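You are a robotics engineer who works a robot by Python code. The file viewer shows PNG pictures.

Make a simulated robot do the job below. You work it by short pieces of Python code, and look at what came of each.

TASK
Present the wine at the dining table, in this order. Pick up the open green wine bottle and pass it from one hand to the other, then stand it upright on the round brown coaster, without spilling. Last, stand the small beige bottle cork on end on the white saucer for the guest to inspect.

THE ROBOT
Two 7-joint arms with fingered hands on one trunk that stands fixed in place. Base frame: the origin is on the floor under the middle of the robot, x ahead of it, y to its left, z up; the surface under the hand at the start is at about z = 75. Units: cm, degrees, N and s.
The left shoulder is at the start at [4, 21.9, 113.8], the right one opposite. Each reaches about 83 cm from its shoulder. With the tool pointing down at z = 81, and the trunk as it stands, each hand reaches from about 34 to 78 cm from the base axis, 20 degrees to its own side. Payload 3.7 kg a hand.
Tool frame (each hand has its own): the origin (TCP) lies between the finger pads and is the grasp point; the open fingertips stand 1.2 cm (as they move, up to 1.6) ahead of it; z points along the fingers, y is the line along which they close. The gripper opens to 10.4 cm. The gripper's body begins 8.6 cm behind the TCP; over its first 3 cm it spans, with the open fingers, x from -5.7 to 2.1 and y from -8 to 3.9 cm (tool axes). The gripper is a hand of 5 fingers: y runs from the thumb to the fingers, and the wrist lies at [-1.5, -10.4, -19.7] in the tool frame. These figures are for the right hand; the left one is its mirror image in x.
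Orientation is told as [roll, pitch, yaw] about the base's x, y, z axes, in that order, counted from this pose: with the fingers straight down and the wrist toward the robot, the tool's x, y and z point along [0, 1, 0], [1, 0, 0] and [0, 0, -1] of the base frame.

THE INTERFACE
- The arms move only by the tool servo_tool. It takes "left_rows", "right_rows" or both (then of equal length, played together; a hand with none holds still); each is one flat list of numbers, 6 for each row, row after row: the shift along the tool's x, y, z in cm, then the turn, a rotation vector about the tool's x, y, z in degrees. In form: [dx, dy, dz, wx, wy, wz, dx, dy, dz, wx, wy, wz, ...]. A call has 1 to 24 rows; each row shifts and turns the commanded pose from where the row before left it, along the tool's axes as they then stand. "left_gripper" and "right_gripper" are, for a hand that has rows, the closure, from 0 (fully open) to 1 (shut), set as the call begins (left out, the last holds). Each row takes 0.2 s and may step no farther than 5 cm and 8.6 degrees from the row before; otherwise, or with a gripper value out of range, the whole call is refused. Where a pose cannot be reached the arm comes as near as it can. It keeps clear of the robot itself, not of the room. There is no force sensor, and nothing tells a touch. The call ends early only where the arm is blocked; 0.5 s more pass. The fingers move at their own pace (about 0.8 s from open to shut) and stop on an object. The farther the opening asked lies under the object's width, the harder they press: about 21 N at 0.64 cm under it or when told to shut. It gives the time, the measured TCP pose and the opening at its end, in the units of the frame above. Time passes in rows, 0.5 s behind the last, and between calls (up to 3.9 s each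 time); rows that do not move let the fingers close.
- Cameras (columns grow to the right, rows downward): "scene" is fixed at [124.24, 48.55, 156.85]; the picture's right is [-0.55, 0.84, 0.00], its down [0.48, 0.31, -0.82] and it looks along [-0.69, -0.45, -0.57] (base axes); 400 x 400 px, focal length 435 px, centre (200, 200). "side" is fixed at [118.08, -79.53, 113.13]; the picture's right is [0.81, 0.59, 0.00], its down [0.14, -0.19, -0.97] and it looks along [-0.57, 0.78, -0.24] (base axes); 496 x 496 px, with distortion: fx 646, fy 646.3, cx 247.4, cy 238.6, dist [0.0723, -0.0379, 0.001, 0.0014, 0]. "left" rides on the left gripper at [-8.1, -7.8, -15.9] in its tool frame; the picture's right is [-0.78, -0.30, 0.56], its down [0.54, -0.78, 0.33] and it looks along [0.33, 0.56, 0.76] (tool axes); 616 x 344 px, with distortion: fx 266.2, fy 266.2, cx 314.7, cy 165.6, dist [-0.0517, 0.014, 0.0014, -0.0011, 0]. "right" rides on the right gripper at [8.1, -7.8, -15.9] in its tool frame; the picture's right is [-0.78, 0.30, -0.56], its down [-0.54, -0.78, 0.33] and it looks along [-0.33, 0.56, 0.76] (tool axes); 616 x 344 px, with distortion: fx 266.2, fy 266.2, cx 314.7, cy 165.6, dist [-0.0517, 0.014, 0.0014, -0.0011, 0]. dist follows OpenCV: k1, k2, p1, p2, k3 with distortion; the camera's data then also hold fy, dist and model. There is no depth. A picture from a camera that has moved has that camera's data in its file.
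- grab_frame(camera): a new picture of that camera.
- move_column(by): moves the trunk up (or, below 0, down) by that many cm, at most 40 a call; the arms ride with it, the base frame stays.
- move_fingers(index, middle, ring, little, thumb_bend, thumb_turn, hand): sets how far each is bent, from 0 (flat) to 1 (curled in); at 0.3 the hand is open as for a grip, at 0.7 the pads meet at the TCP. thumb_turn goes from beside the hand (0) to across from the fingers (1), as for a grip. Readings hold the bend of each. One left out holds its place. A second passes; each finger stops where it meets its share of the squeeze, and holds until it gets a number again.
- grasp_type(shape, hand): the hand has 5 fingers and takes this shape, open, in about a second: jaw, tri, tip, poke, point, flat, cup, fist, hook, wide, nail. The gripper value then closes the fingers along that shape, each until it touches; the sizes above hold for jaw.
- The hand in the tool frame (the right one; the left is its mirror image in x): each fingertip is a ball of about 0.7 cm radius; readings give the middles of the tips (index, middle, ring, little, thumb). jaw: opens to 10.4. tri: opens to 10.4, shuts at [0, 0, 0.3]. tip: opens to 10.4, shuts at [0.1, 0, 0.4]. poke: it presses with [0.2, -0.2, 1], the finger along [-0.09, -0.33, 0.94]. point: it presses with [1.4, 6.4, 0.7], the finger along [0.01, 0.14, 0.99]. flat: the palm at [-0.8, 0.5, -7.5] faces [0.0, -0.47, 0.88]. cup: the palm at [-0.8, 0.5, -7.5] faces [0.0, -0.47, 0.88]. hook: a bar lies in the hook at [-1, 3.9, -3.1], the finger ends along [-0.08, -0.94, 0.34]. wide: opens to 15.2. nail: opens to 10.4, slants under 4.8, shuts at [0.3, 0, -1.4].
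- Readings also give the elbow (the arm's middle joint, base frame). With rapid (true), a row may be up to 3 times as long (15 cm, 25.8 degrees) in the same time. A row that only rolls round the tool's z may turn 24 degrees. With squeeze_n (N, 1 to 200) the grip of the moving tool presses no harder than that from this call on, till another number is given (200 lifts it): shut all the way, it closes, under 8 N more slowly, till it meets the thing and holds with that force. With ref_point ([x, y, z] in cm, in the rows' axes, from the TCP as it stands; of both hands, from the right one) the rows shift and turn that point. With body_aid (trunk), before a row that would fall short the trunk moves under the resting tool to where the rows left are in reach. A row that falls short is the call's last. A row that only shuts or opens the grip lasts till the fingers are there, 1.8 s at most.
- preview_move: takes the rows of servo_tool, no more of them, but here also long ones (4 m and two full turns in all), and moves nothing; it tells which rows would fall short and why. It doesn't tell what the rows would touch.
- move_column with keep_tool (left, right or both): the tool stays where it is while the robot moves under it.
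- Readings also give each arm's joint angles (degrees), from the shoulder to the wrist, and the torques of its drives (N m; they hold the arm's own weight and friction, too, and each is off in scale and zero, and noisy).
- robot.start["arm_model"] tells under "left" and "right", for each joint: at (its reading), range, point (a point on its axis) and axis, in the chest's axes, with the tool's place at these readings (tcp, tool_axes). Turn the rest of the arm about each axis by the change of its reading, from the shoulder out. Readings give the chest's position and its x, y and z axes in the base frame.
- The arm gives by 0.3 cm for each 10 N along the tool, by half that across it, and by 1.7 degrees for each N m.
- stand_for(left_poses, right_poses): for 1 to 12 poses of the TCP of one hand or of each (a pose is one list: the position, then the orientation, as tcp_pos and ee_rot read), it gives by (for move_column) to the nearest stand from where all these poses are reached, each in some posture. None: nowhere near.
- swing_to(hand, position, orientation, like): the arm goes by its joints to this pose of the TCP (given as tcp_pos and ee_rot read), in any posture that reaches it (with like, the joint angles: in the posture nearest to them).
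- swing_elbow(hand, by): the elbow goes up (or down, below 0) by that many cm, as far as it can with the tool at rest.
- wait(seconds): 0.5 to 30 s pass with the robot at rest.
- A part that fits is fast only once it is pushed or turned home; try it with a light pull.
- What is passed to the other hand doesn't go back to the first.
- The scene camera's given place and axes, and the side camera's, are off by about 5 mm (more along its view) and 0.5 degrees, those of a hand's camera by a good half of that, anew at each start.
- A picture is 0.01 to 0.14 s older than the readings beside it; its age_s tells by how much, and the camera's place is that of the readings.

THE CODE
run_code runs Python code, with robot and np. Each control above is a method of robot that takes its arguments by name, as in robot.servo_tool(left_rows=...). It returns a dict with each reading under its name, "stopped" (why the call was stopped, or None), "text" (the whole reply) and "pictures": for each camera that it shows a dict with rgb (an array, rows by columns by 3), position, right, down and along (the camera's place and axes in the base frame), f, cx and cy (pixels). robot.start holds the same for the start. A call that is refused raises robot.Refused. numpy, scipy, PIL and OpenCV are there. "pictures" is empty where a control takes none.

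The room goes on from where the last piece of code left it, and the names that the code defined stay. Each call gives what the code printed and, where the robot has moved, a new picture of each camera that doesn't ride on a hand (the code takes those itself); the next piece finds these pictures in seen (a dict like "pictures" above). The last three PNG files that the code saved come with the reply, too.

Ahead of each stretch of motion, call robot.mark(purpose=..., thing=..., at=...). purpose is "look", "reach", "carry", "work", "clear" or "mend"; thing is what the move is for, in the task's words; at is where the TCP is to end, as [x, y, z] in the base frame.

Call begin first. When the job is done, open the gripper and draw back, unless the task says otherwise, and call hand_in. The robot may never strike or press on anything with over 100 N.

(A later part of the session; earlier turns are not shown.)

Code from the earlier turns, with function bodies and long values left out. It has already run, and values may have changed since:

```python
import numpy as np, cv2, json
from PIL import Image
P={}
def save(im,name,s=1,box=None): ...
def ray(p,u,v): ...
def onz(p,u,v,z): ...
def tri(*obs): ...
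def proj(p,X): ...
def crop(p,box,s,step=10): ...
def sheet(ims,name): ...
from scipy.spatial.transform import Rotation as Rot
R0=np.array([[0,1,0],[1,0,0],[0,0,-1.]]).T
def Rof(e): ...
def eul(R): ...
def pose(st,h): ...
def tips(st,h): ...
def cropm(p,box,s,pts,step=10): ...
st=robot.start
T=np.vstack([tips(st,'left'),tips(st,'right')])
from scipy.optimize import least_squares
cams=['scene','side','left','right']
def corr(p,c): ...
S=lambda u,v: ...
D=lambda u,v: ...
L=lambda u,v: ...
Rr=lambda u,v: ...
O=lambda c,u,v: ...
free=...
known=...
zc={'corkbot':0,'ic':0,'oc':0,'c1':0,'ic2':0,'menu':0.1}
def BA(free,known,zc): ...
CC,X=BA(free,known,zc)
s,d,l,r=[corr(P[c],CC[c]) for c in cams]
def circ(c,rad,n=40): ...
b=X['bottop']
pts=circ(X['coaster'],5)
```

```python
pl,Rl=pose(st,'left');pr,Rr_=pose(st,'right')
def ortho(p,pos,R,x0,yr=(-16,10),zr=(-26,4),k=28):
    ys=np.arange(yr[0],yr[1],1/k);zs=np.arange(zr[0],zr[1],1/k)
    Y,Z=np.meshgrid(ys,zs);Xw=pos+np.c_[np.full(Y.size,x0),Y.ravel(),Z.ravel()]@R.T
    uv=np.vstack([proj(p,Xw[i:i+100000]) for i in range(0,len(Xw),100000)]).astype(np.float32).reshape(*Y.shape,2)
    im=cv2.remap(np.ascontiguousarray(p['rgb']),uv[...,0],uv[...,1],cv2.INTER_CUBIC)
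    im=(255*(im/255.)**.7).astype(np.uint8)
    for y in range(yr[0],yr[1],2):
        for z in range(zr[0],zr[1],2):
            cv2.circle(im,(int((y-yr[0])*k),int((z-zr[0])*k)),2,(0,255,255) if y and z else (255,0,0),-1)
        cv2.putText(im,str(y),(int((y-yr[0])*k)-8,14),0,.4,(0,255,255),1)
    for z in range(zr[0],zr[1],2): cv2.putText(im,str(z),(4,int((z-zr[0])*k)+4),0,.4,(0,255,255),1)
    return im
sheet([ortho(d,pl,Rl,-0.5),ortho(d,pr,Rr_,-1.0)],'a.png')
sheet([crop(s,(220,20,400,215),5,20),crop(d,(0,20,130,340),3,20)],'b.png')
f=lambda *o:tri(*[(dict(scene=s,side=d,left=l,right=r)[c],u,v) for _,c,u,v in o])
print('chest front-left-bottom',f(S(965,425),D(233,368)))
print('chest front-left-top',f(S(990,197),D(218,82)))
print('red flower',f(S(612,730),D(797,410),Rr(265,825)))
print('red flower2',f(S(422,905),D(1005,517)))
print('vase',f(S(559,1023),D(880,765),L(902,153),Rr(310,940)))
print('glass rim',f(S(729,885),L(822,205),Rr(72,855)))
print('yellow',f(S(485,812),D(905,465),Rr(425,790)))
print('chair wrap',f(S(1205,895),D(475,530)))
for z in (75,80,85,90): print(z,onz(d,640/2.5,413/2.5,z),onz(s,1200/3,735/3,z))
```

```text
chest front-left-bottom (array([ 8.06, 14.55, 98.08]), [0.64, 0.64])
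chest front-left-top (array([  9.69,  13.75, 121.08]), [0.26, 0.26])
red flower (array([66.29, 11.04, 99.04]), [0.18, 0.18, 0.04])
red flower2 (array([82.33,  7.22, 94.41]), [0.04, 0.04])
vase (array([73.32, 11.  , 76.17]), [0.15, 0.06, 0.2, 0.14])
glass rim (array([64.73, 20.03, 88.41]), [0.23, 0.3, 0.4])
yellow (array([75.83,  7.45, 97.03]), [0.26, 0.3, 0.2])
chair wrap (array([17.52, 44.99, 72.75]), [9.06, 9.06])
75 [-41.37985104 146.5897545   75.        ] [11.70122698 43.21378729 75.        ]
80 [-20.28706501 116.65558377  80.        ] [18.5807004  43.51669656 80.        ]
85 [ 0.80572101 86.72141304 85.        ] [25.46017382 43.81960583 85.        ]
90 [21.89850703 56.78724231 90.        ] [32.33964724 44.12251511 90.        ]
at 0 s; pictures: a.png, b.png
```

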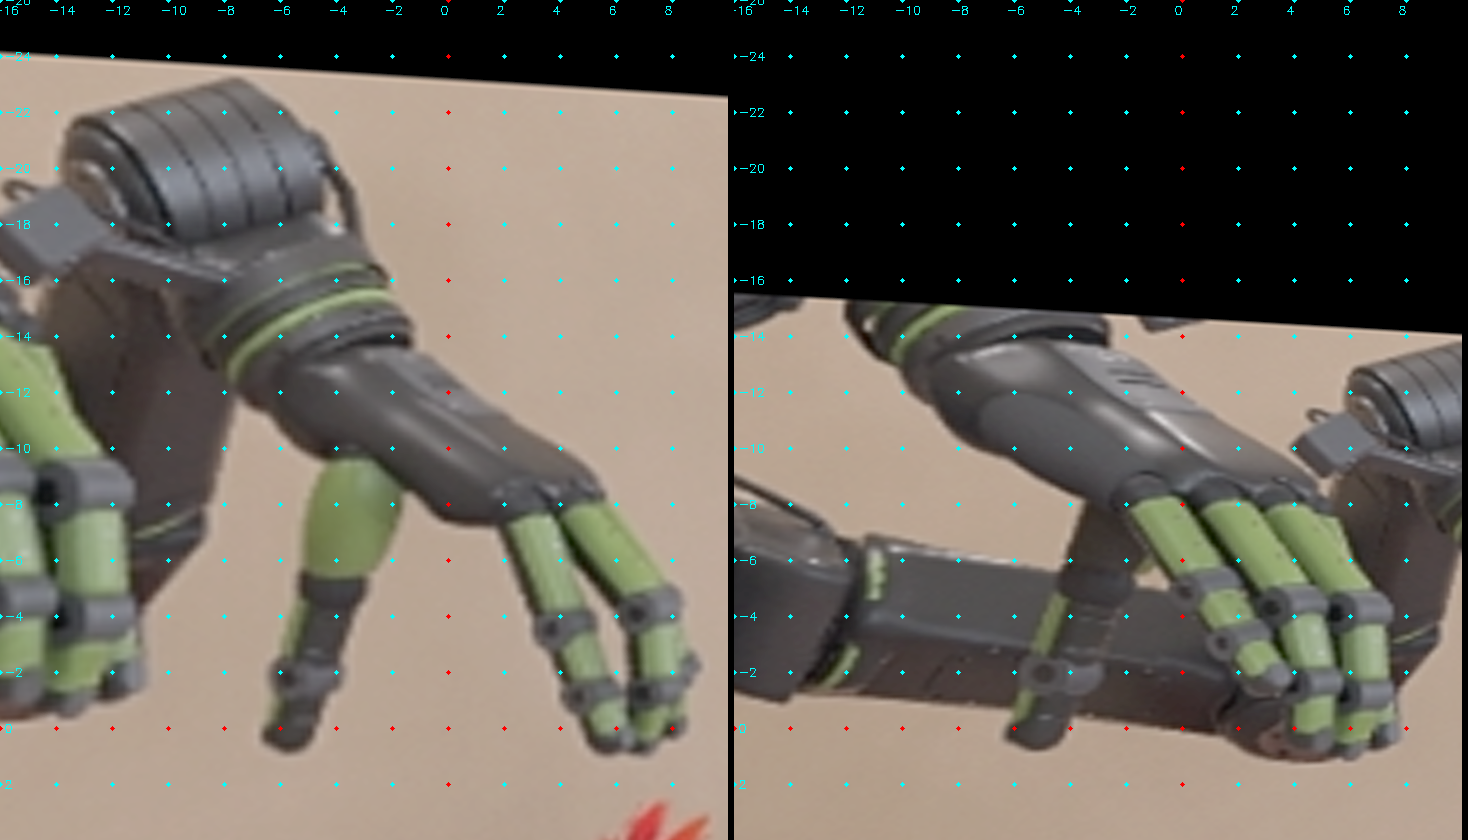

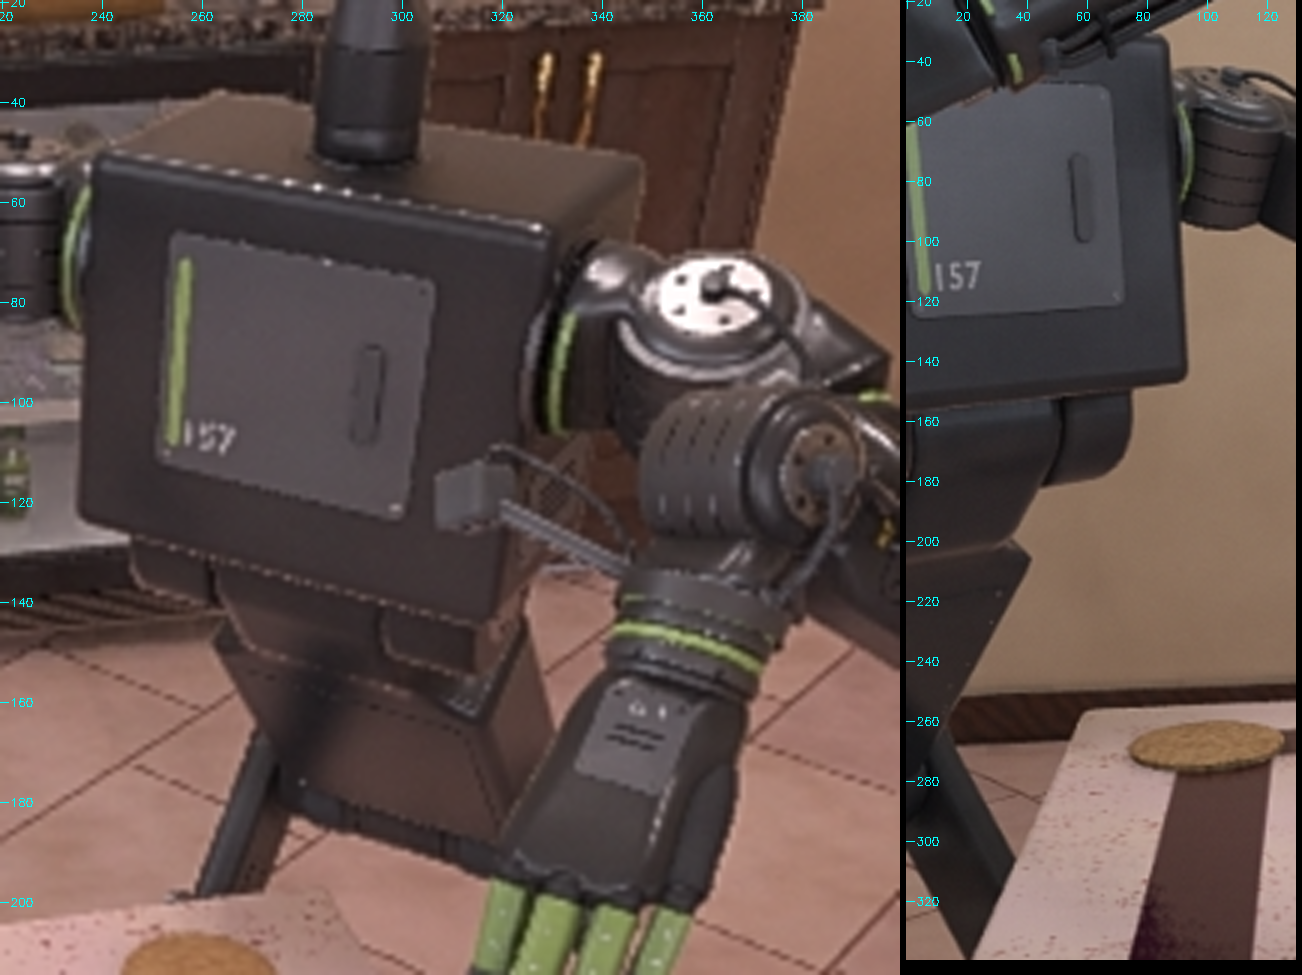

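```python
AM=robot.start['arm_model']
def chest(st): return np.array(st['chest position'],float),np.array(st['chest axes'],float).T
CH=chest(st)
def rotm(a,t):
    K=np.array([[0,-a[2],a[1]],[a[2],0,-a[0]],[-a[1],a[0],0]]);return np.eye(3)+np.sin(t)*K+(1-np.cos(t))*K@K
AMn={h:dict(at=np.array(m['at']),rng=np.array(m['range']),pt=np.array(m['point']),ax=np.array(m['axis'])/np.linalg.norm(m['axis'],axis=1)[:,None],tcp=np.array(m['tcp']),R=Rot.from_matrix(np.array(m['tool_axes']).T).as_matrix()) for h,m in AM.items()}
def fk(h,q,dz=0):
    m=AMn[h];R=CH[1].copy();t=CH[0]+[0,0,dz];pts=[];axs=[]
    for i in range(7):
        pts.append(R@m['pt'][i]+t);axs.append(R@m['ax'][i])
        Q=rotm(m['ax'][i],np.radians(q[i]-m['at'][i]));t=t+R@(m['pt'][i]-Q@m['pt'][i]);R=R@Q
    return R@m['tcp']+t,R@m['R'],np.array(pts),np.array(axs)
for h in('left','right'):
    p,R,pts,_=fk(h,AMn[h]['at']);print(p,eul(R),pts[3],st[h+'_tcp_pos'],st[h+'_elbow'])
def ik(h,p,R,q0,dz=0,elbow=None,w=0.002):
    m=AMn[h];q0=np.clip(q0,m['rng'][:,0]+1.01,m['rng'][:,1]-1.01)
    def f(q):
        a,B,pts,_=fk(h,q,dz)
        r=[a-p,Rot.from_matrix(B@R.T).as_rotvec()*30,w*(q-q0)]
        if elbow is not None: r.append(0.01*(pts[3]-elbow))
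        return np.concatenate(r)
    o=least_squares(f,q0,bounds=(m['rng'][:,0]+1,m['rng'][:,1]-1))
    return o.x,np.linalg.norm(o.fun[:6])
def side(h,az,tilt=0):
    z=np.array([np.cos(np.radians(az)),np.sin(np.radians(az)),0]);x=np.array([0,0,1. if h=='right' else -1.])
    R=np.stack([x,np.cross(z,x),z],1)
    return R@Rot.from_euler('y',tilt*(-1 if h=='right' else 1),degrees=True).as_matrix()
from scipy.spatial.transform import Slerp
def follow(h,q,poses,dz=0,n=8,show=True):
    for p1,R1 in poses:
        p0,Ra,_,_=fk(h,q,dz);sl=Slerp([0,1],Rot.from_matrix([Ra,R1]));em=0
        for t in np.linspace(0,1,n+1)[1:]:
            q,e=ik(h,p0+(p1-p0)*t,sl(t).as_matrix(),q,dz);em=max(em,e)
        pts=fk(h,q,dz)[2]
        if show: print(h,np.round(p1,1),'q',q.round(0),'err %.2f/%.2f'%(e,em),'elbow',pts[3].round(0),'wrist',pts[5].round(0))
    return q
B=np.array([69.67,40.39,75.0]);CO=np.array([21.74,3.11,75.6])
def G(h,base,hh,az,depth=1.2):
    R=side(h,az);return np.array(base)+[0,0,hh]+R[:,2]*depth,R
H=np.array([40,3,82.])
for hl,hr in((17.3,8.5),(8.5,17.3)):
  for az in(-10,-25):
    print('--',hl,az)
    follow('left',AMn['left']['at'],[G('left',B,hl,az,-8),G('left',B,hl,az),G('left',H,hl,-65)])
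  for az in (100,120):
    follow('right',AMn['right']['at'],[G('right',H,hr,70,-9),G('right',H,hr,70),G('right',CO,hr,az),G('right',CO,hr,az,-9)])
```

```text
[ 50.221837  30.6375   103.198636] [ 0.00578007 -0.08017739  0.06306188] [ 20.814716  48.120476 107.201173] [50.42, 30.65, 102.91] [20.9, 48.07, 106.85]
[ 58.738955  -7.02332  108.042615] [ 0.00863312 -0.07446136  0.0401406 ] [ 34.485509 -31.034896 114.912127] [58.99, -6.92, 107.75] [34.38, -31.23, 115.0]
-- 17.3 -10
left [61.8 41.8 92.3] q [ 15.   3.  21.  93. -20. -19. 106.] err 0.00/0.00 elbow [14. 25. 84.] wrist [41. 35. 91.]
left [70.9 40.2 92.3] q [ 33.  -2.  27.  70. -31.  -9. 104.] err 0.00/0.00 elbow [23. 22. 88.] wrist [50. 33. 91.]
left [40.5  1.9 99.3] q [ -8.  15. -25. 139.   1. -35.  99.] err 0.00/0.00 elbow [ 2. 29. 83.] wrist [23. 15. 98.]
-- 17.3 -25
left [62.4 43.8 92.3] q [ 12.  24.  12.  86.  26. -13.  85.] err 0.00/0.00 elbow [12. 35. 86.] wrist [40. 43. 91.]
left [70.8 39.9 92.3] q [28. 17.  8. 68. 20. -9. 81.] err 0.00/0.00 elbow [20. 32. 88.] wrist [48. 39. 91.]
left [40.5  1.9 99.3] q [-12.   5. -19. 139.  14. -36.  79.] err 0.00/0.00 elbow [-1. 24. 82.] wrist [23. 15. 98.]
right [36.9 -5.5 90.5] q [ -21.   27.  -21.  129. -163.    9.  -91.] err 0.00/0.00 elbow [ -5. -36.  87.] wrist [ 20. -20.  89.]
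right [40.4  4.1 90.5] q [ -13.    6.  -27.  121. -163.   17. -107.] err 0.00/0.00 elbow [ -1. -24.  83.] wrist [ 24. -11.  89.]
right [21.5  4.3 84.1] q [  -7.   44.  -59.  122. -155.  -10. -101.] err 0.00/0.00 elbow [  2. -43.  90.] wrist [ 15. -17.  83.]
right [23.3 -5.8 84.1] q [  -3.   62.  -61.  120. -154.  -27.  -90.] err 0.00/0.00 elbow [  4. -49.  97.] wrist [ 16. -27.  83.]
right [36.9 -5.5 90.5] q [ -21.   27.  -21.  129. -163.    9.  -91.] err 0.00/0.00 elbow [ -5. -36.  87.] wrist [ 20. -20.  89.]
right [40.4  4.1 90.5] q [ -13.    6.  -27.  121. -163.   17. -107.] err 0.00/0.00 elbow [ -1. -24.  83.] wrist [ 24. -11.  89.]
right [21.1  4.1 84.1] q [  32.   48.  -92.  115. -158.  -21.  -80.] err 0.00/0.00 elbow [ 16. -44.  95.] wrist [ 22. -18.  83.]
right [26.2 -4.7 84.1] q [  43.   58.  -99.  108. -163.  -38.  -67.] err 0.00/0.00 elbow [ 16. -48. 100.] wrist [ 27. -27.  83.]
-- 8.5 -10
left [61.8 41.8 83.5] q [ 16.  -2.  28.  77. -12.  -0.  93.] err 0.00/0.00 elbow [14. 22. 84.] wrist [41. 35. 82.]
left [70.9 40.2 83.5] q [ 35.  -3.  37.  51. -17.  10.  84.] err 0.00/0.00 elbow [24. 21. 89.] wrist [50. 33. 82.]
left [40.5  1.9 90.5] q [-16.  15. -24. 125.   3. -15.  93.] err 0.00/0.00 elbow [-3. 29. 84.] wrist [23. 15. 89.]
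-- 8.5 -25
left [62.4 43.8 83.5] q [12. 27.  2. 70. 35.  5. 80.] err 0.00/0.00 elbow [12. 36. 87.] wrist [40. 43. 82.]
left [70.8 39.9 83.5] q [30. 21. -5. 49. 32. 10. 79.] err 0.00/0.00 elbow [21. 33. 89.] wrist [48. 39. 82.]
left [40.5  1.9 90.5] q [-18.   9. -20. 125.  22. -16.  70.] err 0.00/0.00 elbow [-4. 26. 83.] wrist [23. 15. 89.]
right [36.9 -5.5 99.3] q [ -15.   26.  -17.  143. -163.   27.  -86.] err 0.31/0.54 elbow [ -2. -35.  86.] wrist [ 21. -20.  98.]
right [40.4  4.1 99.3] q [ -11.   -6.  -24.  134. -163.   39. -113.] err 0.00/0.00 elbow [ -0. -18.  83.] wrist [ 24. -11.  98.]
right [21.5  4.3 92.9] q [ -16.   41.  -45.  139. -132.    9. -122.] err 0.00/0.00 elbow [ -1. -42.  89.] wrist [ 15. -17.  91.]
right [23.3 -5.8 92.9] q [   0.   73.  -58.  137. -134.  -20. -103.] err 0.00/0.00 elbow [  5. -52. 103.] wrist [ 16. -27.  91.]
right [36.9 -5.5 99.3] q [ -15.   26.  -17.  143. -163.   27.  -86.] err 0.31/0.54 elbow [ -2. -35.  86.] wrist [ 21. -20.  98.]
right [40.4  4.1 99.3] q [ -11.   -6.  -24.  134. -163.   39. -113.] err 0.00/0.00 elbow [ -0. -18.  83.] wrist [ 24. -11.  98.]
right [21.1  4.1 92.9] q [  -5.   38.  -39.  131.  -80.   32. -161.] err 0.00/0.00 elbow [  3. -41.  88.] wrist [ 22. -18.  91.]
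right [26.2 -4.7 92.9] q [  -9.   41.  -18.  123.  -61.   50. -171.] err 0.00/0.00 elbow [  2. -42.  90.] wrist [ 27. -27.  91.]
at 0 s; pictures: none, as the robot has not moved
```

```python
from scipy.interpolate import PchipInterpolator, CubicSpline
from scipy.spatial.transform import RotationSpline
def torows(p0,R0_,poses):
    rows=[]
    for p,R in poses:
        rows+=list(R0_.T@(p-p0))+list(np.degrees(Rot.from_matrix(R0_.T@R).as_rotvec()));p0,R0_=p,R
    return [float(x) for x in rows]
def path(keys,n=None,v=3.0,w=6.5,ease=(2,2),smooth=True):
    ps=np.array([k[0] for k in keys],float);Rs=Rot.from_matrix([k[1] for k in keys])
    seg=np.maximum(np.linalg.norm(np.diff(ps,axis=0),axis=1)/v,np.degrees((Rs[:-1].inv()*Rs[1:]).magnitude())/w)+1e-6
    u=np.r_[0,np.cumsum(seg)]
    uu=np.linspace(0,u[-1],600)
    if smooth and len(keys)>2:
        Pp=PchipInterpolator(u,ps)(uu)
        rv=(Rs[len(keys)//2].inv()*Rs).as_rotvec()
        RR=Rs[len(keys)//2]*Rot.from_rotvec(PchipInterpolator(u,rv)(uu))
    else:
        Pp=np.stack([np.interp(uu,u,ps[:,i]) for i in range(3)],1);RR=Slerp(u,Rs)(np.clip(uu,0,u[-1]))
    c=np.r_[0,np.cumsum(np.maximum(np.linalg.norm(np.diff(Pp,axis=0),axis=1)/v,np.degrees((RR[:-1].inv()*RR[1:]).magnitude())/w)+1e-9)]
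    if n is None: n=int(np.ceil(c[-1]+(ease[0]+ease[1])/2))
    k=np.arange(n)
    sp=np.minimum(1,np.minimum((k+1)/(ease[0]+1),(n-k)/(ease[1]+1)))
    tt=np.cumsum(sp)/sp.sum()*c[-1]
    ui=np.clip(np.interp(tt,c,uu),0,uu[-1])
    Pi=np.stack([np.interp(ui,uu,Pp[:,i]) for i in range(3)],1);Ri=Slerp(uu,RR)(ui).as_matrix()
    return list(zip(Pi,Ri))
CMD={h:pose(st,h) for h in('left','right')}
def prev(h,keys):
    out=robot.preview_move(**{h+'_rows':torows(*CMD[h],keys)})
    print(out['text']);return out
H=np.array([42,3,82.])
o=prev('left',[G('left',B,17.3,-22,-9),G('left',B,17.3,-22),G('left',B+[0,0,6],17.3,-22),G('left',[48,33,82],17.3,-35),G('left',H,17.3,-62)])
print(o.keys())
o=prev('right',[G('right',H,8.5,70,-9),G('right',H,8.5,70),G('right',CO+[0,0,4],8.5,110),G('right',CO,8.5,110),G('right',CO,8.5,110,-9)])
```

```text
every row is in reach
left fingertips at the last pose, as now bent (base frame): [[47.7, 4.4, 100.0], [47.9, 4.3, 98.3], [47.8, 4.7, 96.6], [46.6, 6.3, 95.2], [37.3, -1.0, 99.4]]
dict_keys(['stopped', 'text', 'every row is in reach', 'left fingertips at the last pose, as now bent (base frame)', 'pictures'])
every row is in reach
right fingertips at the last pose, as now bent (base frame): [[30.1, -3.1, 84.8], [30.1, -3.0, 83.1], [30.3, -3.3, 81.4], [30.7, -5.2, 79.9], [19.1, -7.2, 84.2]]
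at 0 s; pictures: scene, side
```

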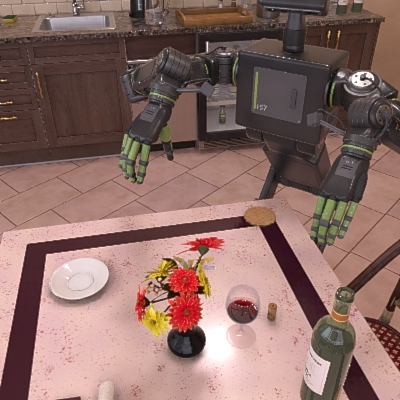

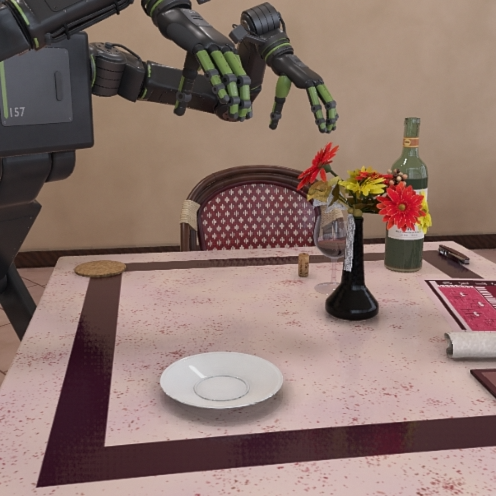

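```python
sc=[(1060,875),(1100,840),(1150,790),(1195,750)]
pts=[]
for u,v in sc:
    for z in range(60,96,5): pts.append(onz(s,u/3,v/3,z))
im=cropm(d,(150,150,340,270),6,pts,20)
for X_,(u,v) in zip(pts,proj(d,np.array(pts))):
    cv2.putText(im,'%d,%d,%d'%tuple(X_),(int((u-150)*6)+5,int((v-150)*6)),0,.35,(255,255,255),1)
sheet([im],'a.png')
sheet([crop(s,(330,220,400,360),6),crop(l,(280,290,420,344),5)],'b.png')
```

```text
at 0 s; pictures: a.png, b.png
```

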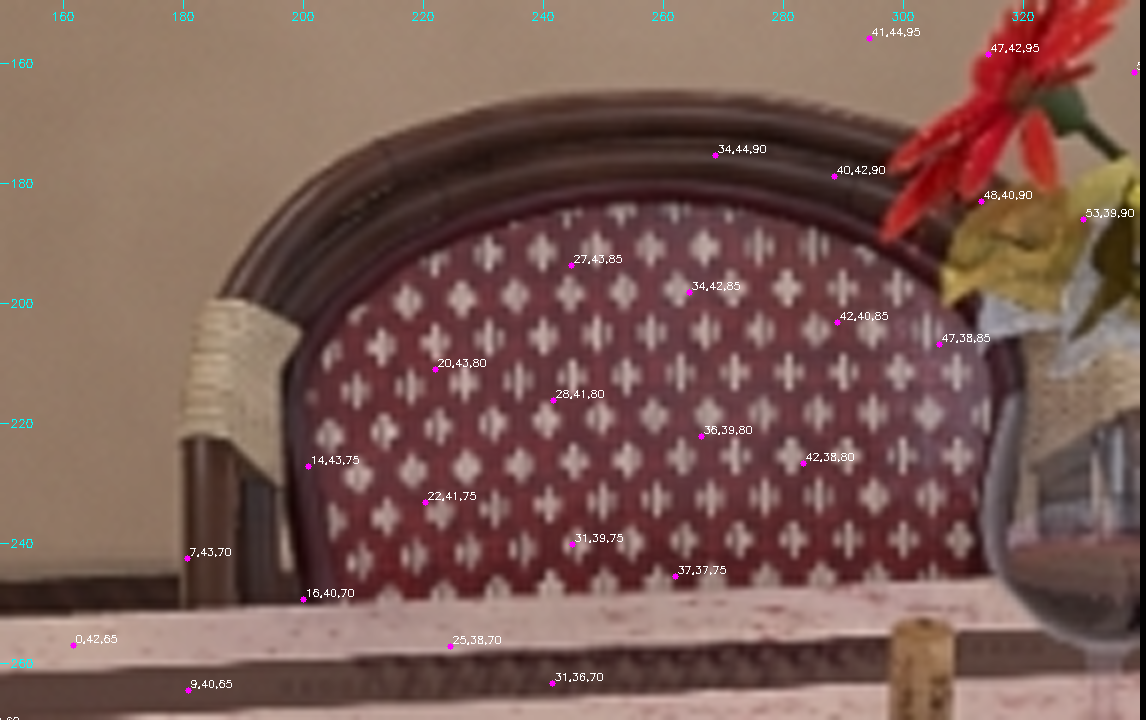

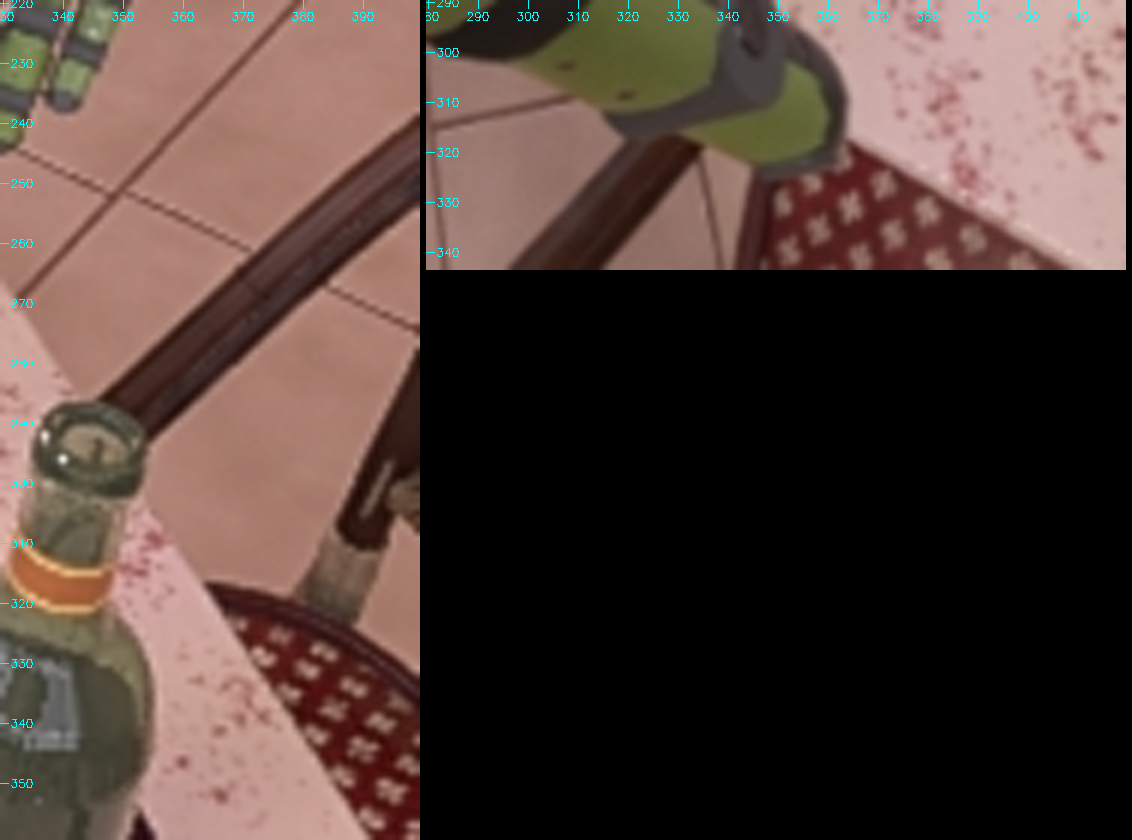

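```python
JT=np.array([[0.6,5.9,0.3],[-1.1,5.9,0.4],[-2.8,6,0],[-4.3,5.7,-1.9],[0,-6,0.2]])
def handpts(h,tp=JT):
    S_=[]
    def seg(a,b,ra,rb,n=5):
        for t in np.linspace(0,1,n): S_.append(np.r_[np.array(a)*(1-t)+np.array(b)*t,ra*(1-t)+rb*t])
    seg([0.3,-3.3,-9.5],tp[4],1.6,.8,8)
    for m,t in zip([(1.4,3.2,-8.2),(-0.7,3.4,-8.4),(-2.8,3.2,-8.2),(-4.8,2.8,-8)],tp[:4]):
        mid=(np.array(m)+t)/2+[0,.8,0];seg(m,mid,1,1,4);seg(mid,t,1,.75,5)
        seg(m,[-1.5+(m[0]+1.5)*.5,-5,-12.5],1.2,2.2)
    seg([-1.5,-5.5,-13.3],[-1.5,-10.4,-19.7],3.8,5.2)
    seg([8.1,-7.8,-15.9],[2,-7.5,-15.9],2.6,1,3)
    S_=np.array(S_)
    if h=='left': S_[:,0]*=-1
    return S_
def dcyl(Pw,c,rad,z0,z1):
    dr=np.linalg.norm(Pw[:,:2]-np.array(c)[:2],axis=1)-rad;dz=np.maximum(z0-Pw[:,2],Pw[:,2]-z1)
    return np.where((dr>0)&(dz>0),np.hypot(dr,dz),np.maximum(dr,dz))
def dbottle(Pw,b): return np.minimum(dcyl(Pw,b,3.65,b[2],b[2]+21.5),dcyl(Pw,b,1.5,b[2],b[2]+29.6))
OBS=dict(glass=lambda W:np.minimum(dcyl(W,(64.85,20.15),3.7,80.5,89),np.minimum(dcyl(W,(64.85,20.15),3.7,75,75.6),dcyl(W,(64.85,20.15),.6,75,82))),
 flowers=lambda W:np.minimum(np.minimum(dcyl(W,(75.5,11),11,89,100),dcyl(W,(73.3,11),4.5,75,92)),np.linalg.norm(W-[66.3,11,99],axis=1)-5),
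 cork=lambda W:dcyl(W,(56.4,23.7),1.1,75,79.4),table=lambda W:W[:,2]-75,bottle=lambda W:dbottle(W,B))
def clear(h,poses,tp=JT,obs=None):
    S_=handpts(h,tp);out={}
    for n,f in (obs or OBS).items():
        v=[(f(p+S_[:,:3]@R.T)-S_[:,3]).min() for p,R in poses];out[n]=(round(float(min(v)),1),int(np.argmin(v)))
    return out
LOG=[]
def show(o):
    for k in o:
        if k in('stopped','t','chest position') or any(k.endswith(e) for e in('tcp_pos','ee_rot','width','angles','elbow')): print(k,o[k],end='; ')
    print()
def run(left=None,right=None,**kw):
    global ST
    n=max(len(left or []),len(right or []));Ps={}
    for h,ps in(('left',left),('right',right)):
        if ps: Ps[h]=list(ps)+[ps[-1]]*(n-len(ps))
    k=int(np.ceil(n/24));edges=np.linspace(0,n,k+1).round().astype(int)
    for a,b_ in zip(edges[:-1],edges[1:]):
        args={h+'_rows':torows(*CMD[h],ps[a:b_]) for h,ps in Ps.items()}
        o=robot.servo_tool(**args,**(kw if a==0 else {}));ST=o;LOG.append(o)
        bad=bool(o['stopped'])
        for h,ps in Ps.items():
            CMD[h]=ps[b_-1];p,R=pose(o,h)
            e=p-CMD[h][0];ea=np.degrees(Rot.from_matrix(R@CMD[h][1].T).as_rotvec())
            print(h,'err',e.round(2),ea.round(1))
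            if np.linalg.norm(e)>1.5 or np.linalg.norm(ea)>5: bad=True
        if bad: print('STOP',o['text']);return o
    show(o);return o
def pic(c):
    p=robot.grab_frame(camera=c)['pictures'][c];return corr(p,CC[c])
AZ=-22;HL=17.3
pg=G('left',B,HL,AZ,-7.5)
midR=Slerp([0,1],Rot.from_matrix([CMD['left'][1],pg[1]]))(0.72).as_matrix()
ps=path([CMD['left'],(np.array([56.5,42,95.2]),midR),pg])
print(len(ps),clear('left',ps))
o=prev('left',ps)
```

```text
19 {'glass': (13.8, 18), 'flowers': (15.9, 0), 'cork': (17.7, 16), 'table': (10.6, 18), 'bottle': (4.8, 18)}
every row is in reach
left fingertips at the last pose, as now bent (base frame): [[65.1, 48.4, 93.2], [65.2, 48.5, 91.5], [64.9, 48.7, 89.8], [63.0, 49.1, 88.3], [60.6, 37.6, 92.5]]
at 0 s; pictures: scene, side
```

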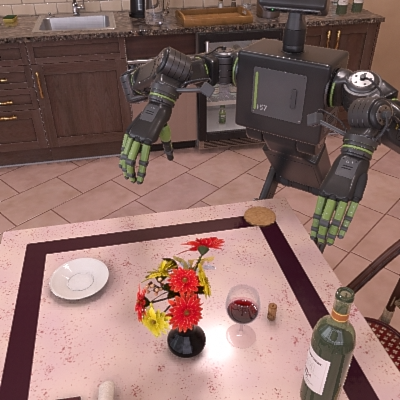

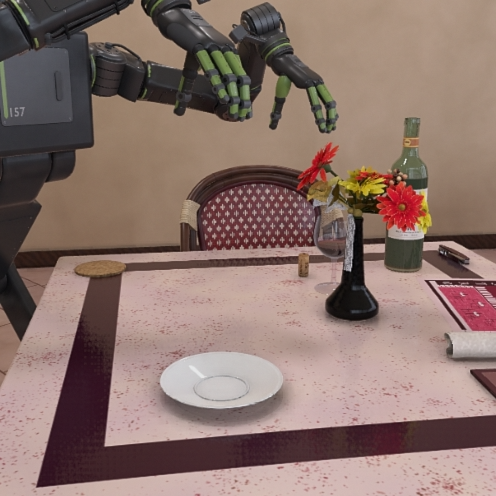

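```python
robot.mark(purpose='reach',thing='open green wine bottle',at=[float(x) for x in G('left',B,HL,AZ)[0]])
o=run(left=ps,left_gripper=0.0)
print(o['left_joint torques'])
l1=pic('left');s1=pic('scene');d1=pic('side')
def botpts(b,ax=np.array([0,0,1.]),n=24):
    Q=Rot.align_vectors([ax],[[0,0,1.]])[0].as_matrix() if abs(ax[2])<1 else np.eye(3)
    return np.array(b)+np.vstack([circ([0,0,z],rr,n) for z,rr in[(0,3.6),(10,3.65),(19,3.65),(24,1.45),(29.6,1.5)]])@Q.T
pts=np.vstack([botpts(B),tips(o,'left')])
sheet([cropm(l1,(0,0,616,344),2.5,pts,40)],'a.png')
sheet([cropm(s1,(260,200,400,400),4,pts,20),cropm(d1,(260,90,460,290),4,pts,20)],'b.png')
```

```text
left err [-0.01  0.02  0.17] [-0.1 -0.1 -0.1]
stopped None; t 5.1; left_tcp_pos [62.71, 43.22, 92.47]; left_ee_rot [-90.1, 0.1, 67.9]; left_width 10.38; left_joint angles [11.8, 25.8, 7.8, 87.9, -3.9, -14.6, 117.0]; left_elbow [11.69, 35.66, 86.29]; right_tcp_pos [59.0, -6.95, 107.75]; right_ee_rot [-0.1, 0.1, 0.2]; right_width 10.38; right_joint angles [90.5, 19.9, -63.8, 83.1, -125.4, 96.0, -126.8]; right_elbow [34.41, -31.09, 115.11]; chest position [0.27, 0.06, 113.61]; 
[10.69, 7.66, 2.75, 6.47, -0.11, 1.01, -0.09]
at 5 s; pictures: scene, side, a.png, b.png
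```

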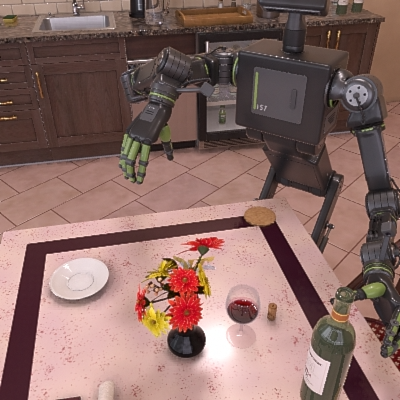

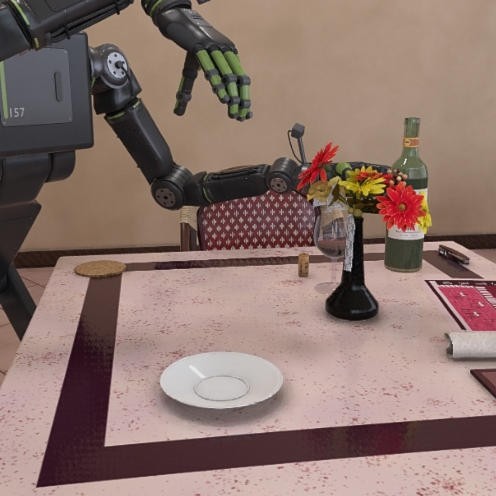

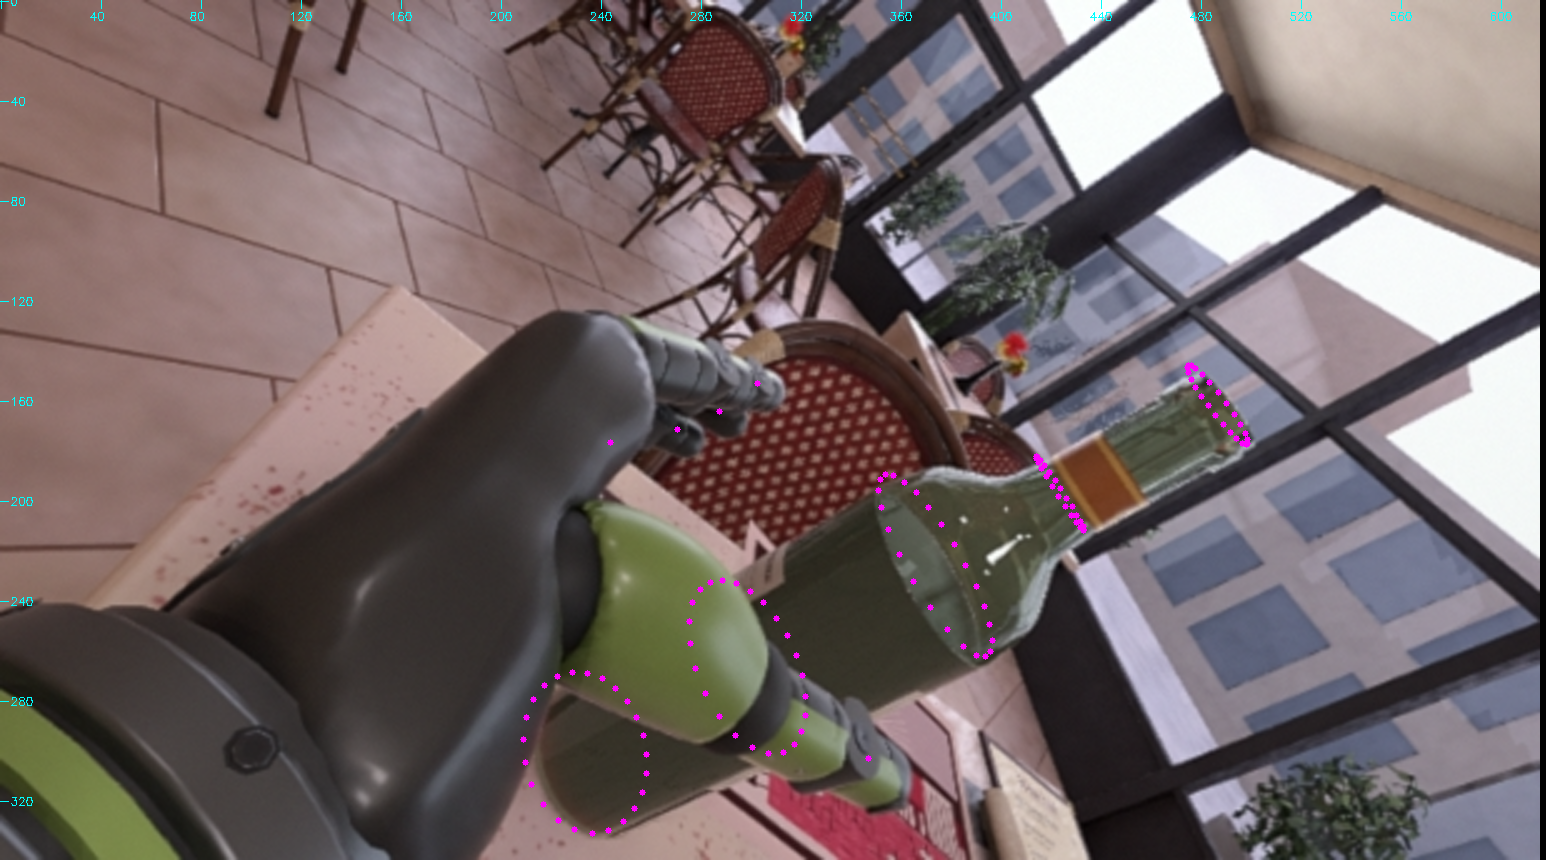

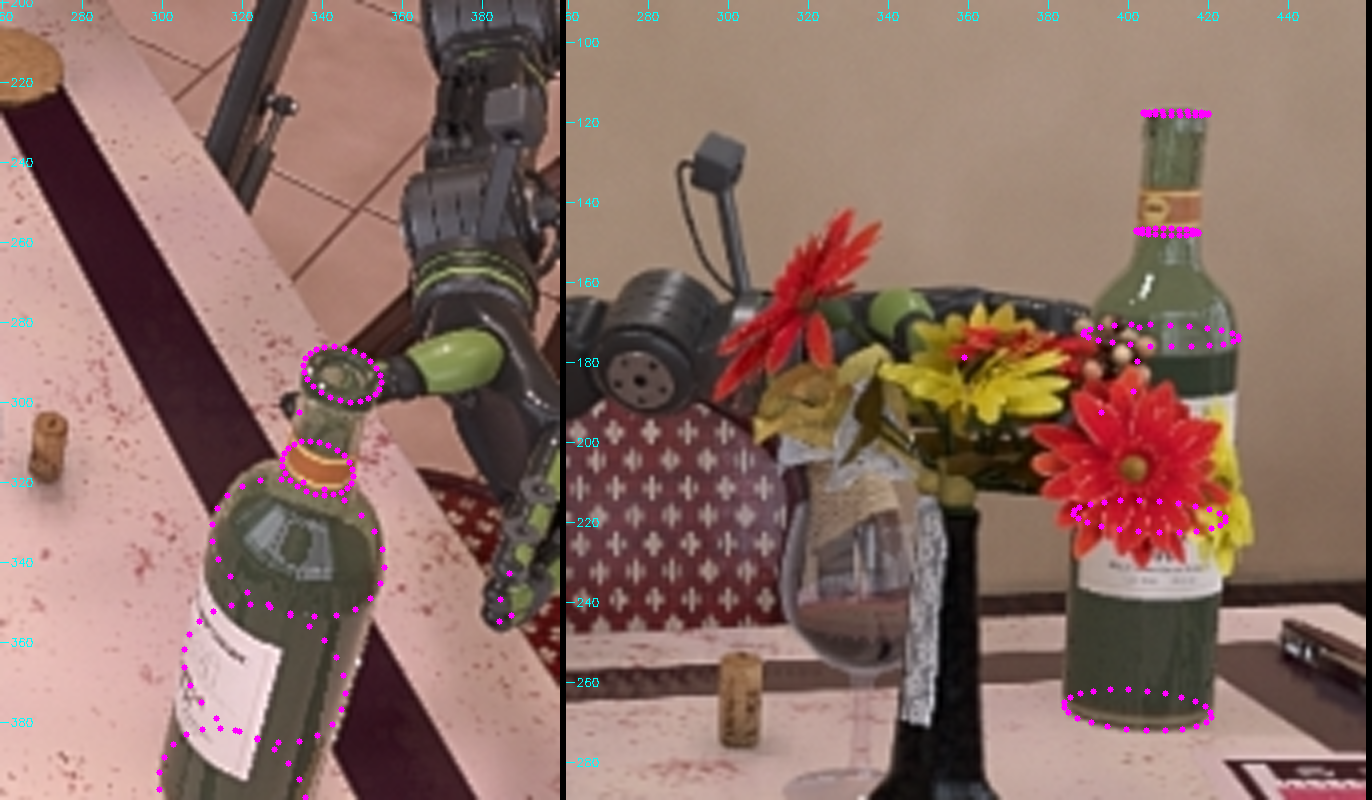

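```python
g=G('left',B,HL,AZ,1.3);g=(g[0]-0.3*g[1][:,1],g[1])
ps=path([CMD['left'],g],v=2.2,ease=(1,2));print(len(ps),clear('left',ps))
o=run(left=ps)
o=run(left=[g],left_gripper=1.0)
for k in('left_bend','left_fingertips','left_joint torques'):print(k,o[k])
tq0=np.array(o['left_joint torques'])
l1=pic('left');s1=pic('scene');d1=pic('side')
pts=np.vstack([botpts(B),tips(o,'left')])
sheet([cropm(l1,(0,0,616,344),2.5,pts,40)],'a.png')
sheet([cropm(s1,(260,250,400,400),5,pts,20),cropm(d1,(320,90,460,290),4,pts,20)],'b.png')
```

```text
6 {'glass': (10.4, 5), 'flowers': (12.2, 5), 'cork': (13.3, 5), 'table': (10.6, 0), 'bottle': (0.8, 5)}
left err [-0.01 -0.02  0.31] [-0.  -0.1 -0.2]
stopped None; t 6.7; left_tcp_pos [70.75, 39.6, 92.61]; left_ee_rot [-90.1, 0.0, 67.8]; left_width 10.38; left_joint angles [27.5, 17.3, 5.4, 71.1, -9.3, -11.3, 111.9]; left_elbow [19.5, 31.62, 87.87]; right_tcp_pos [58.97, -7.08, 107.74]; right_ee_rot [-0.1, 0.1, 0.2]; right_width 10.38; right_joint angles [90.6, 19.9, -63.8, 83.2, -125.4, 96.1, -126.7]; right_elbow [34.41, -31.09, 115.11]; chest position [0.34, 0.07, 113.64]; 
left err [0.06 0.23 0.37] [ 0.3 -0.  -0.2]
stopped None; t 8.8; left_tcp_pos [70.82, 39.85, 92.67]; left_ee_rot [-89.9, -0.3, 67.8]; left_width 6.16; left_joint angles [27.5, 17.6, 5.2, 71.1, -9.3, -11.1, 111.8]; left_elbow [19.92, 31.66, 87.94]; right_tcp_pos [58.98, -7.03, 107.73]; right_ee_rot [-0.1, 0.1, 0.2]; right_width 10.38; right_joint angles [90.5, 19.9, -63.8, 83.3, -125.4, 96.1, -126.7]; right_elbow [34.41, -31.09, 115.11]; chest position [0.39, 0.12, 113.63]; 
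left_bend [0.44, 0.45, 0.44, 0.42, 0.48, 0.99]
left_fingertips [[-0.63, 4.02, 0.39], [1.14, 4.11, 0.38], [2.88, 4.21, 0.01], [4.23, 4.58, -1.25], [0.0, -3.68, 0.4]]
left_joint torques [13.54, 3.53, 0.16, 7.56, 0.11, 1.48, 0.07]
at 9 s; pictures: scene, side, a.png, b.png
```

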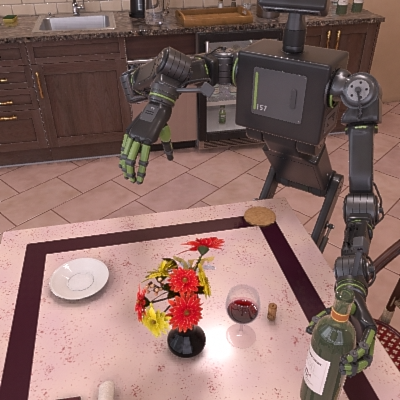

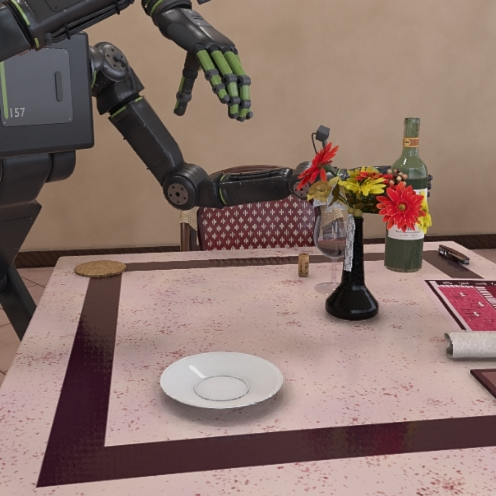

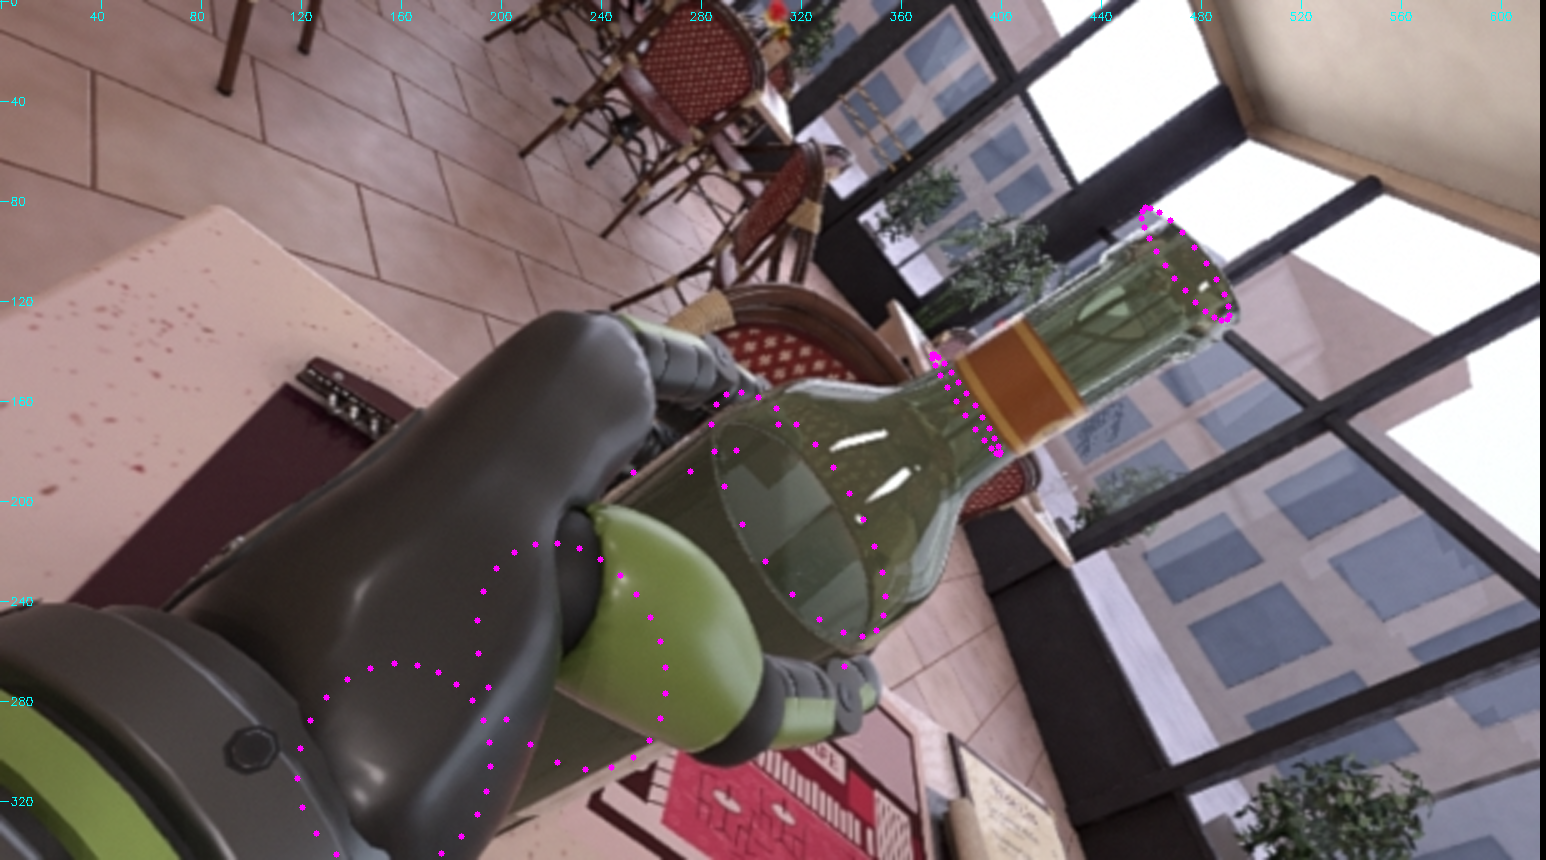

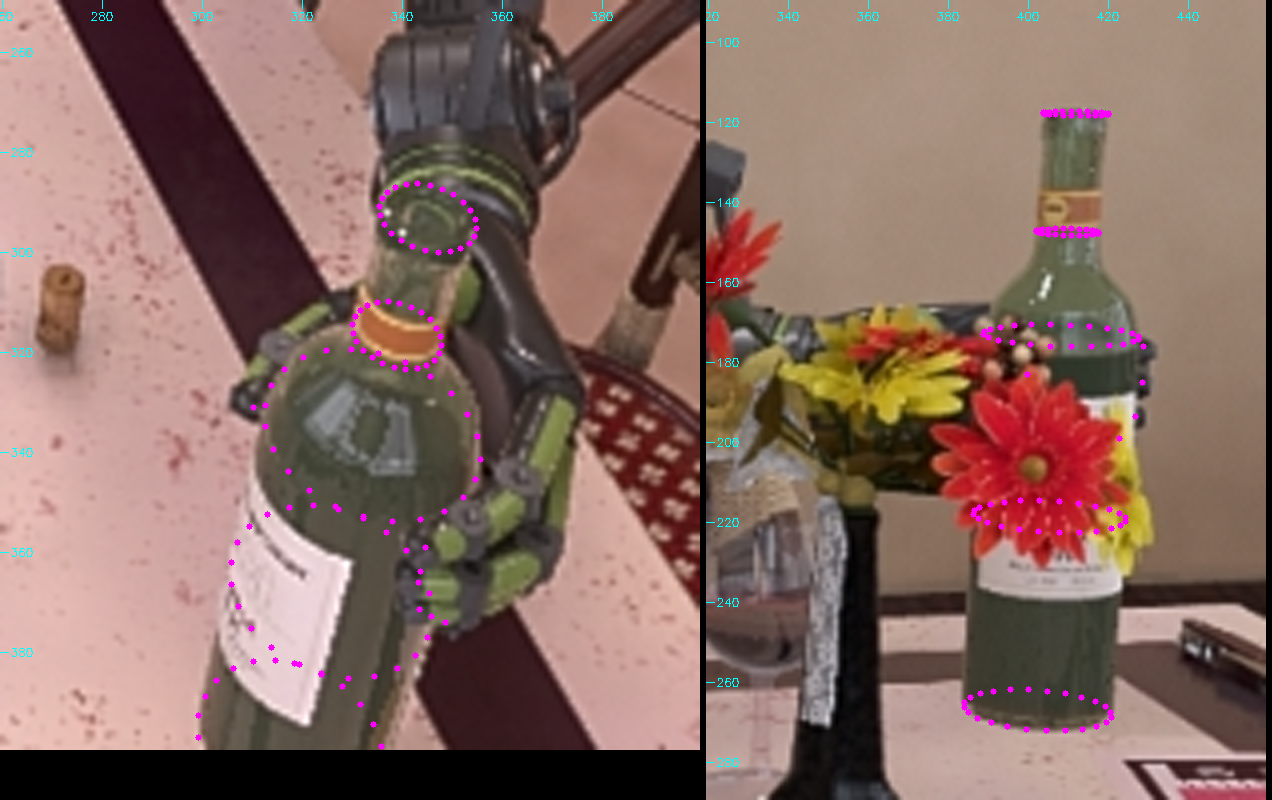

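```python
lg=l1
pL,RL=pose(o,'left');bl=RL.T@(B+[-0.1,-0.1,0]-pL);print('base in left tool',bl)
up=(CMD['left'][0]+[0,0,7],CMD['left'][1])
robot.mark(purpose='carry',thing='open green wine bottle',at=[float(x) for x in up[0]])
o=run(left=path([CMD['left'],up],v=1.8,ease=(2,1)))
for k in('left_bend','left_fingertips','left_joint torques'):print(k,o[k])
l1=pic('left');s1=pic('scene');d1=pic('side')
pL,RL=pose(o,'left')
pts=np.vstack([botpts(pL+RL@bl,-RL[:,0]),tips(o,'left')])
sheet([cropm(l1,(0,0,616,344),2.5,pts,40)],'a.png')
sheet([cropm(s1,(260,230,400,400),5,pts,20),cropm(d1,(320,60,460,290),4,pts,20)],'b.png')
```

```text
base in left tool [17.67170106 -0.15743652 -1.29274723]
left err [-0.09 -0.21  0.21] [-0.2 -0.  -0.1]
stopped None; t 11.1; left_tcp_pos [70.67, 39.41, 99.51]; left_ee_rot [-90.1, 0.2, 67.9]; left_width 5.69; left_joint angles [29.9, 22.0, 1.4, 80.6, -5.6, -23.3, 113.4]; left_elbow [20.34, 33.96, 89.45]; right_tcp_pos [59.04, -6.9, 107.88]; right_ee_rot [-0.1, 0.2, 0.2]; right_width 10.38; right_joint angles [90.4, 20.1, -63.8, 83.7, -125.4, 96.2, -126.5]; right_elbow [34.27, -30.89, 114.8]; chest position [0.6, 0.21, 113.71]; 
left_bend [0.46, 0.45, 0.45, 0.42, 0.54, 1.0]
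left_fingertips [[-0.56, 3.88, 0.45], [1.19, 3.84, 0.42], [2.79, 4.13, -0.06], [4.37, 4.48, -1.28], [0.09, -3.57, 0.28]]
left_joint torques [20.98, 7.24, 4.27, 12.09, -0.29, 3.25, 0.24]
at 11 s; pictures: scene, side, a.png, b.png
```

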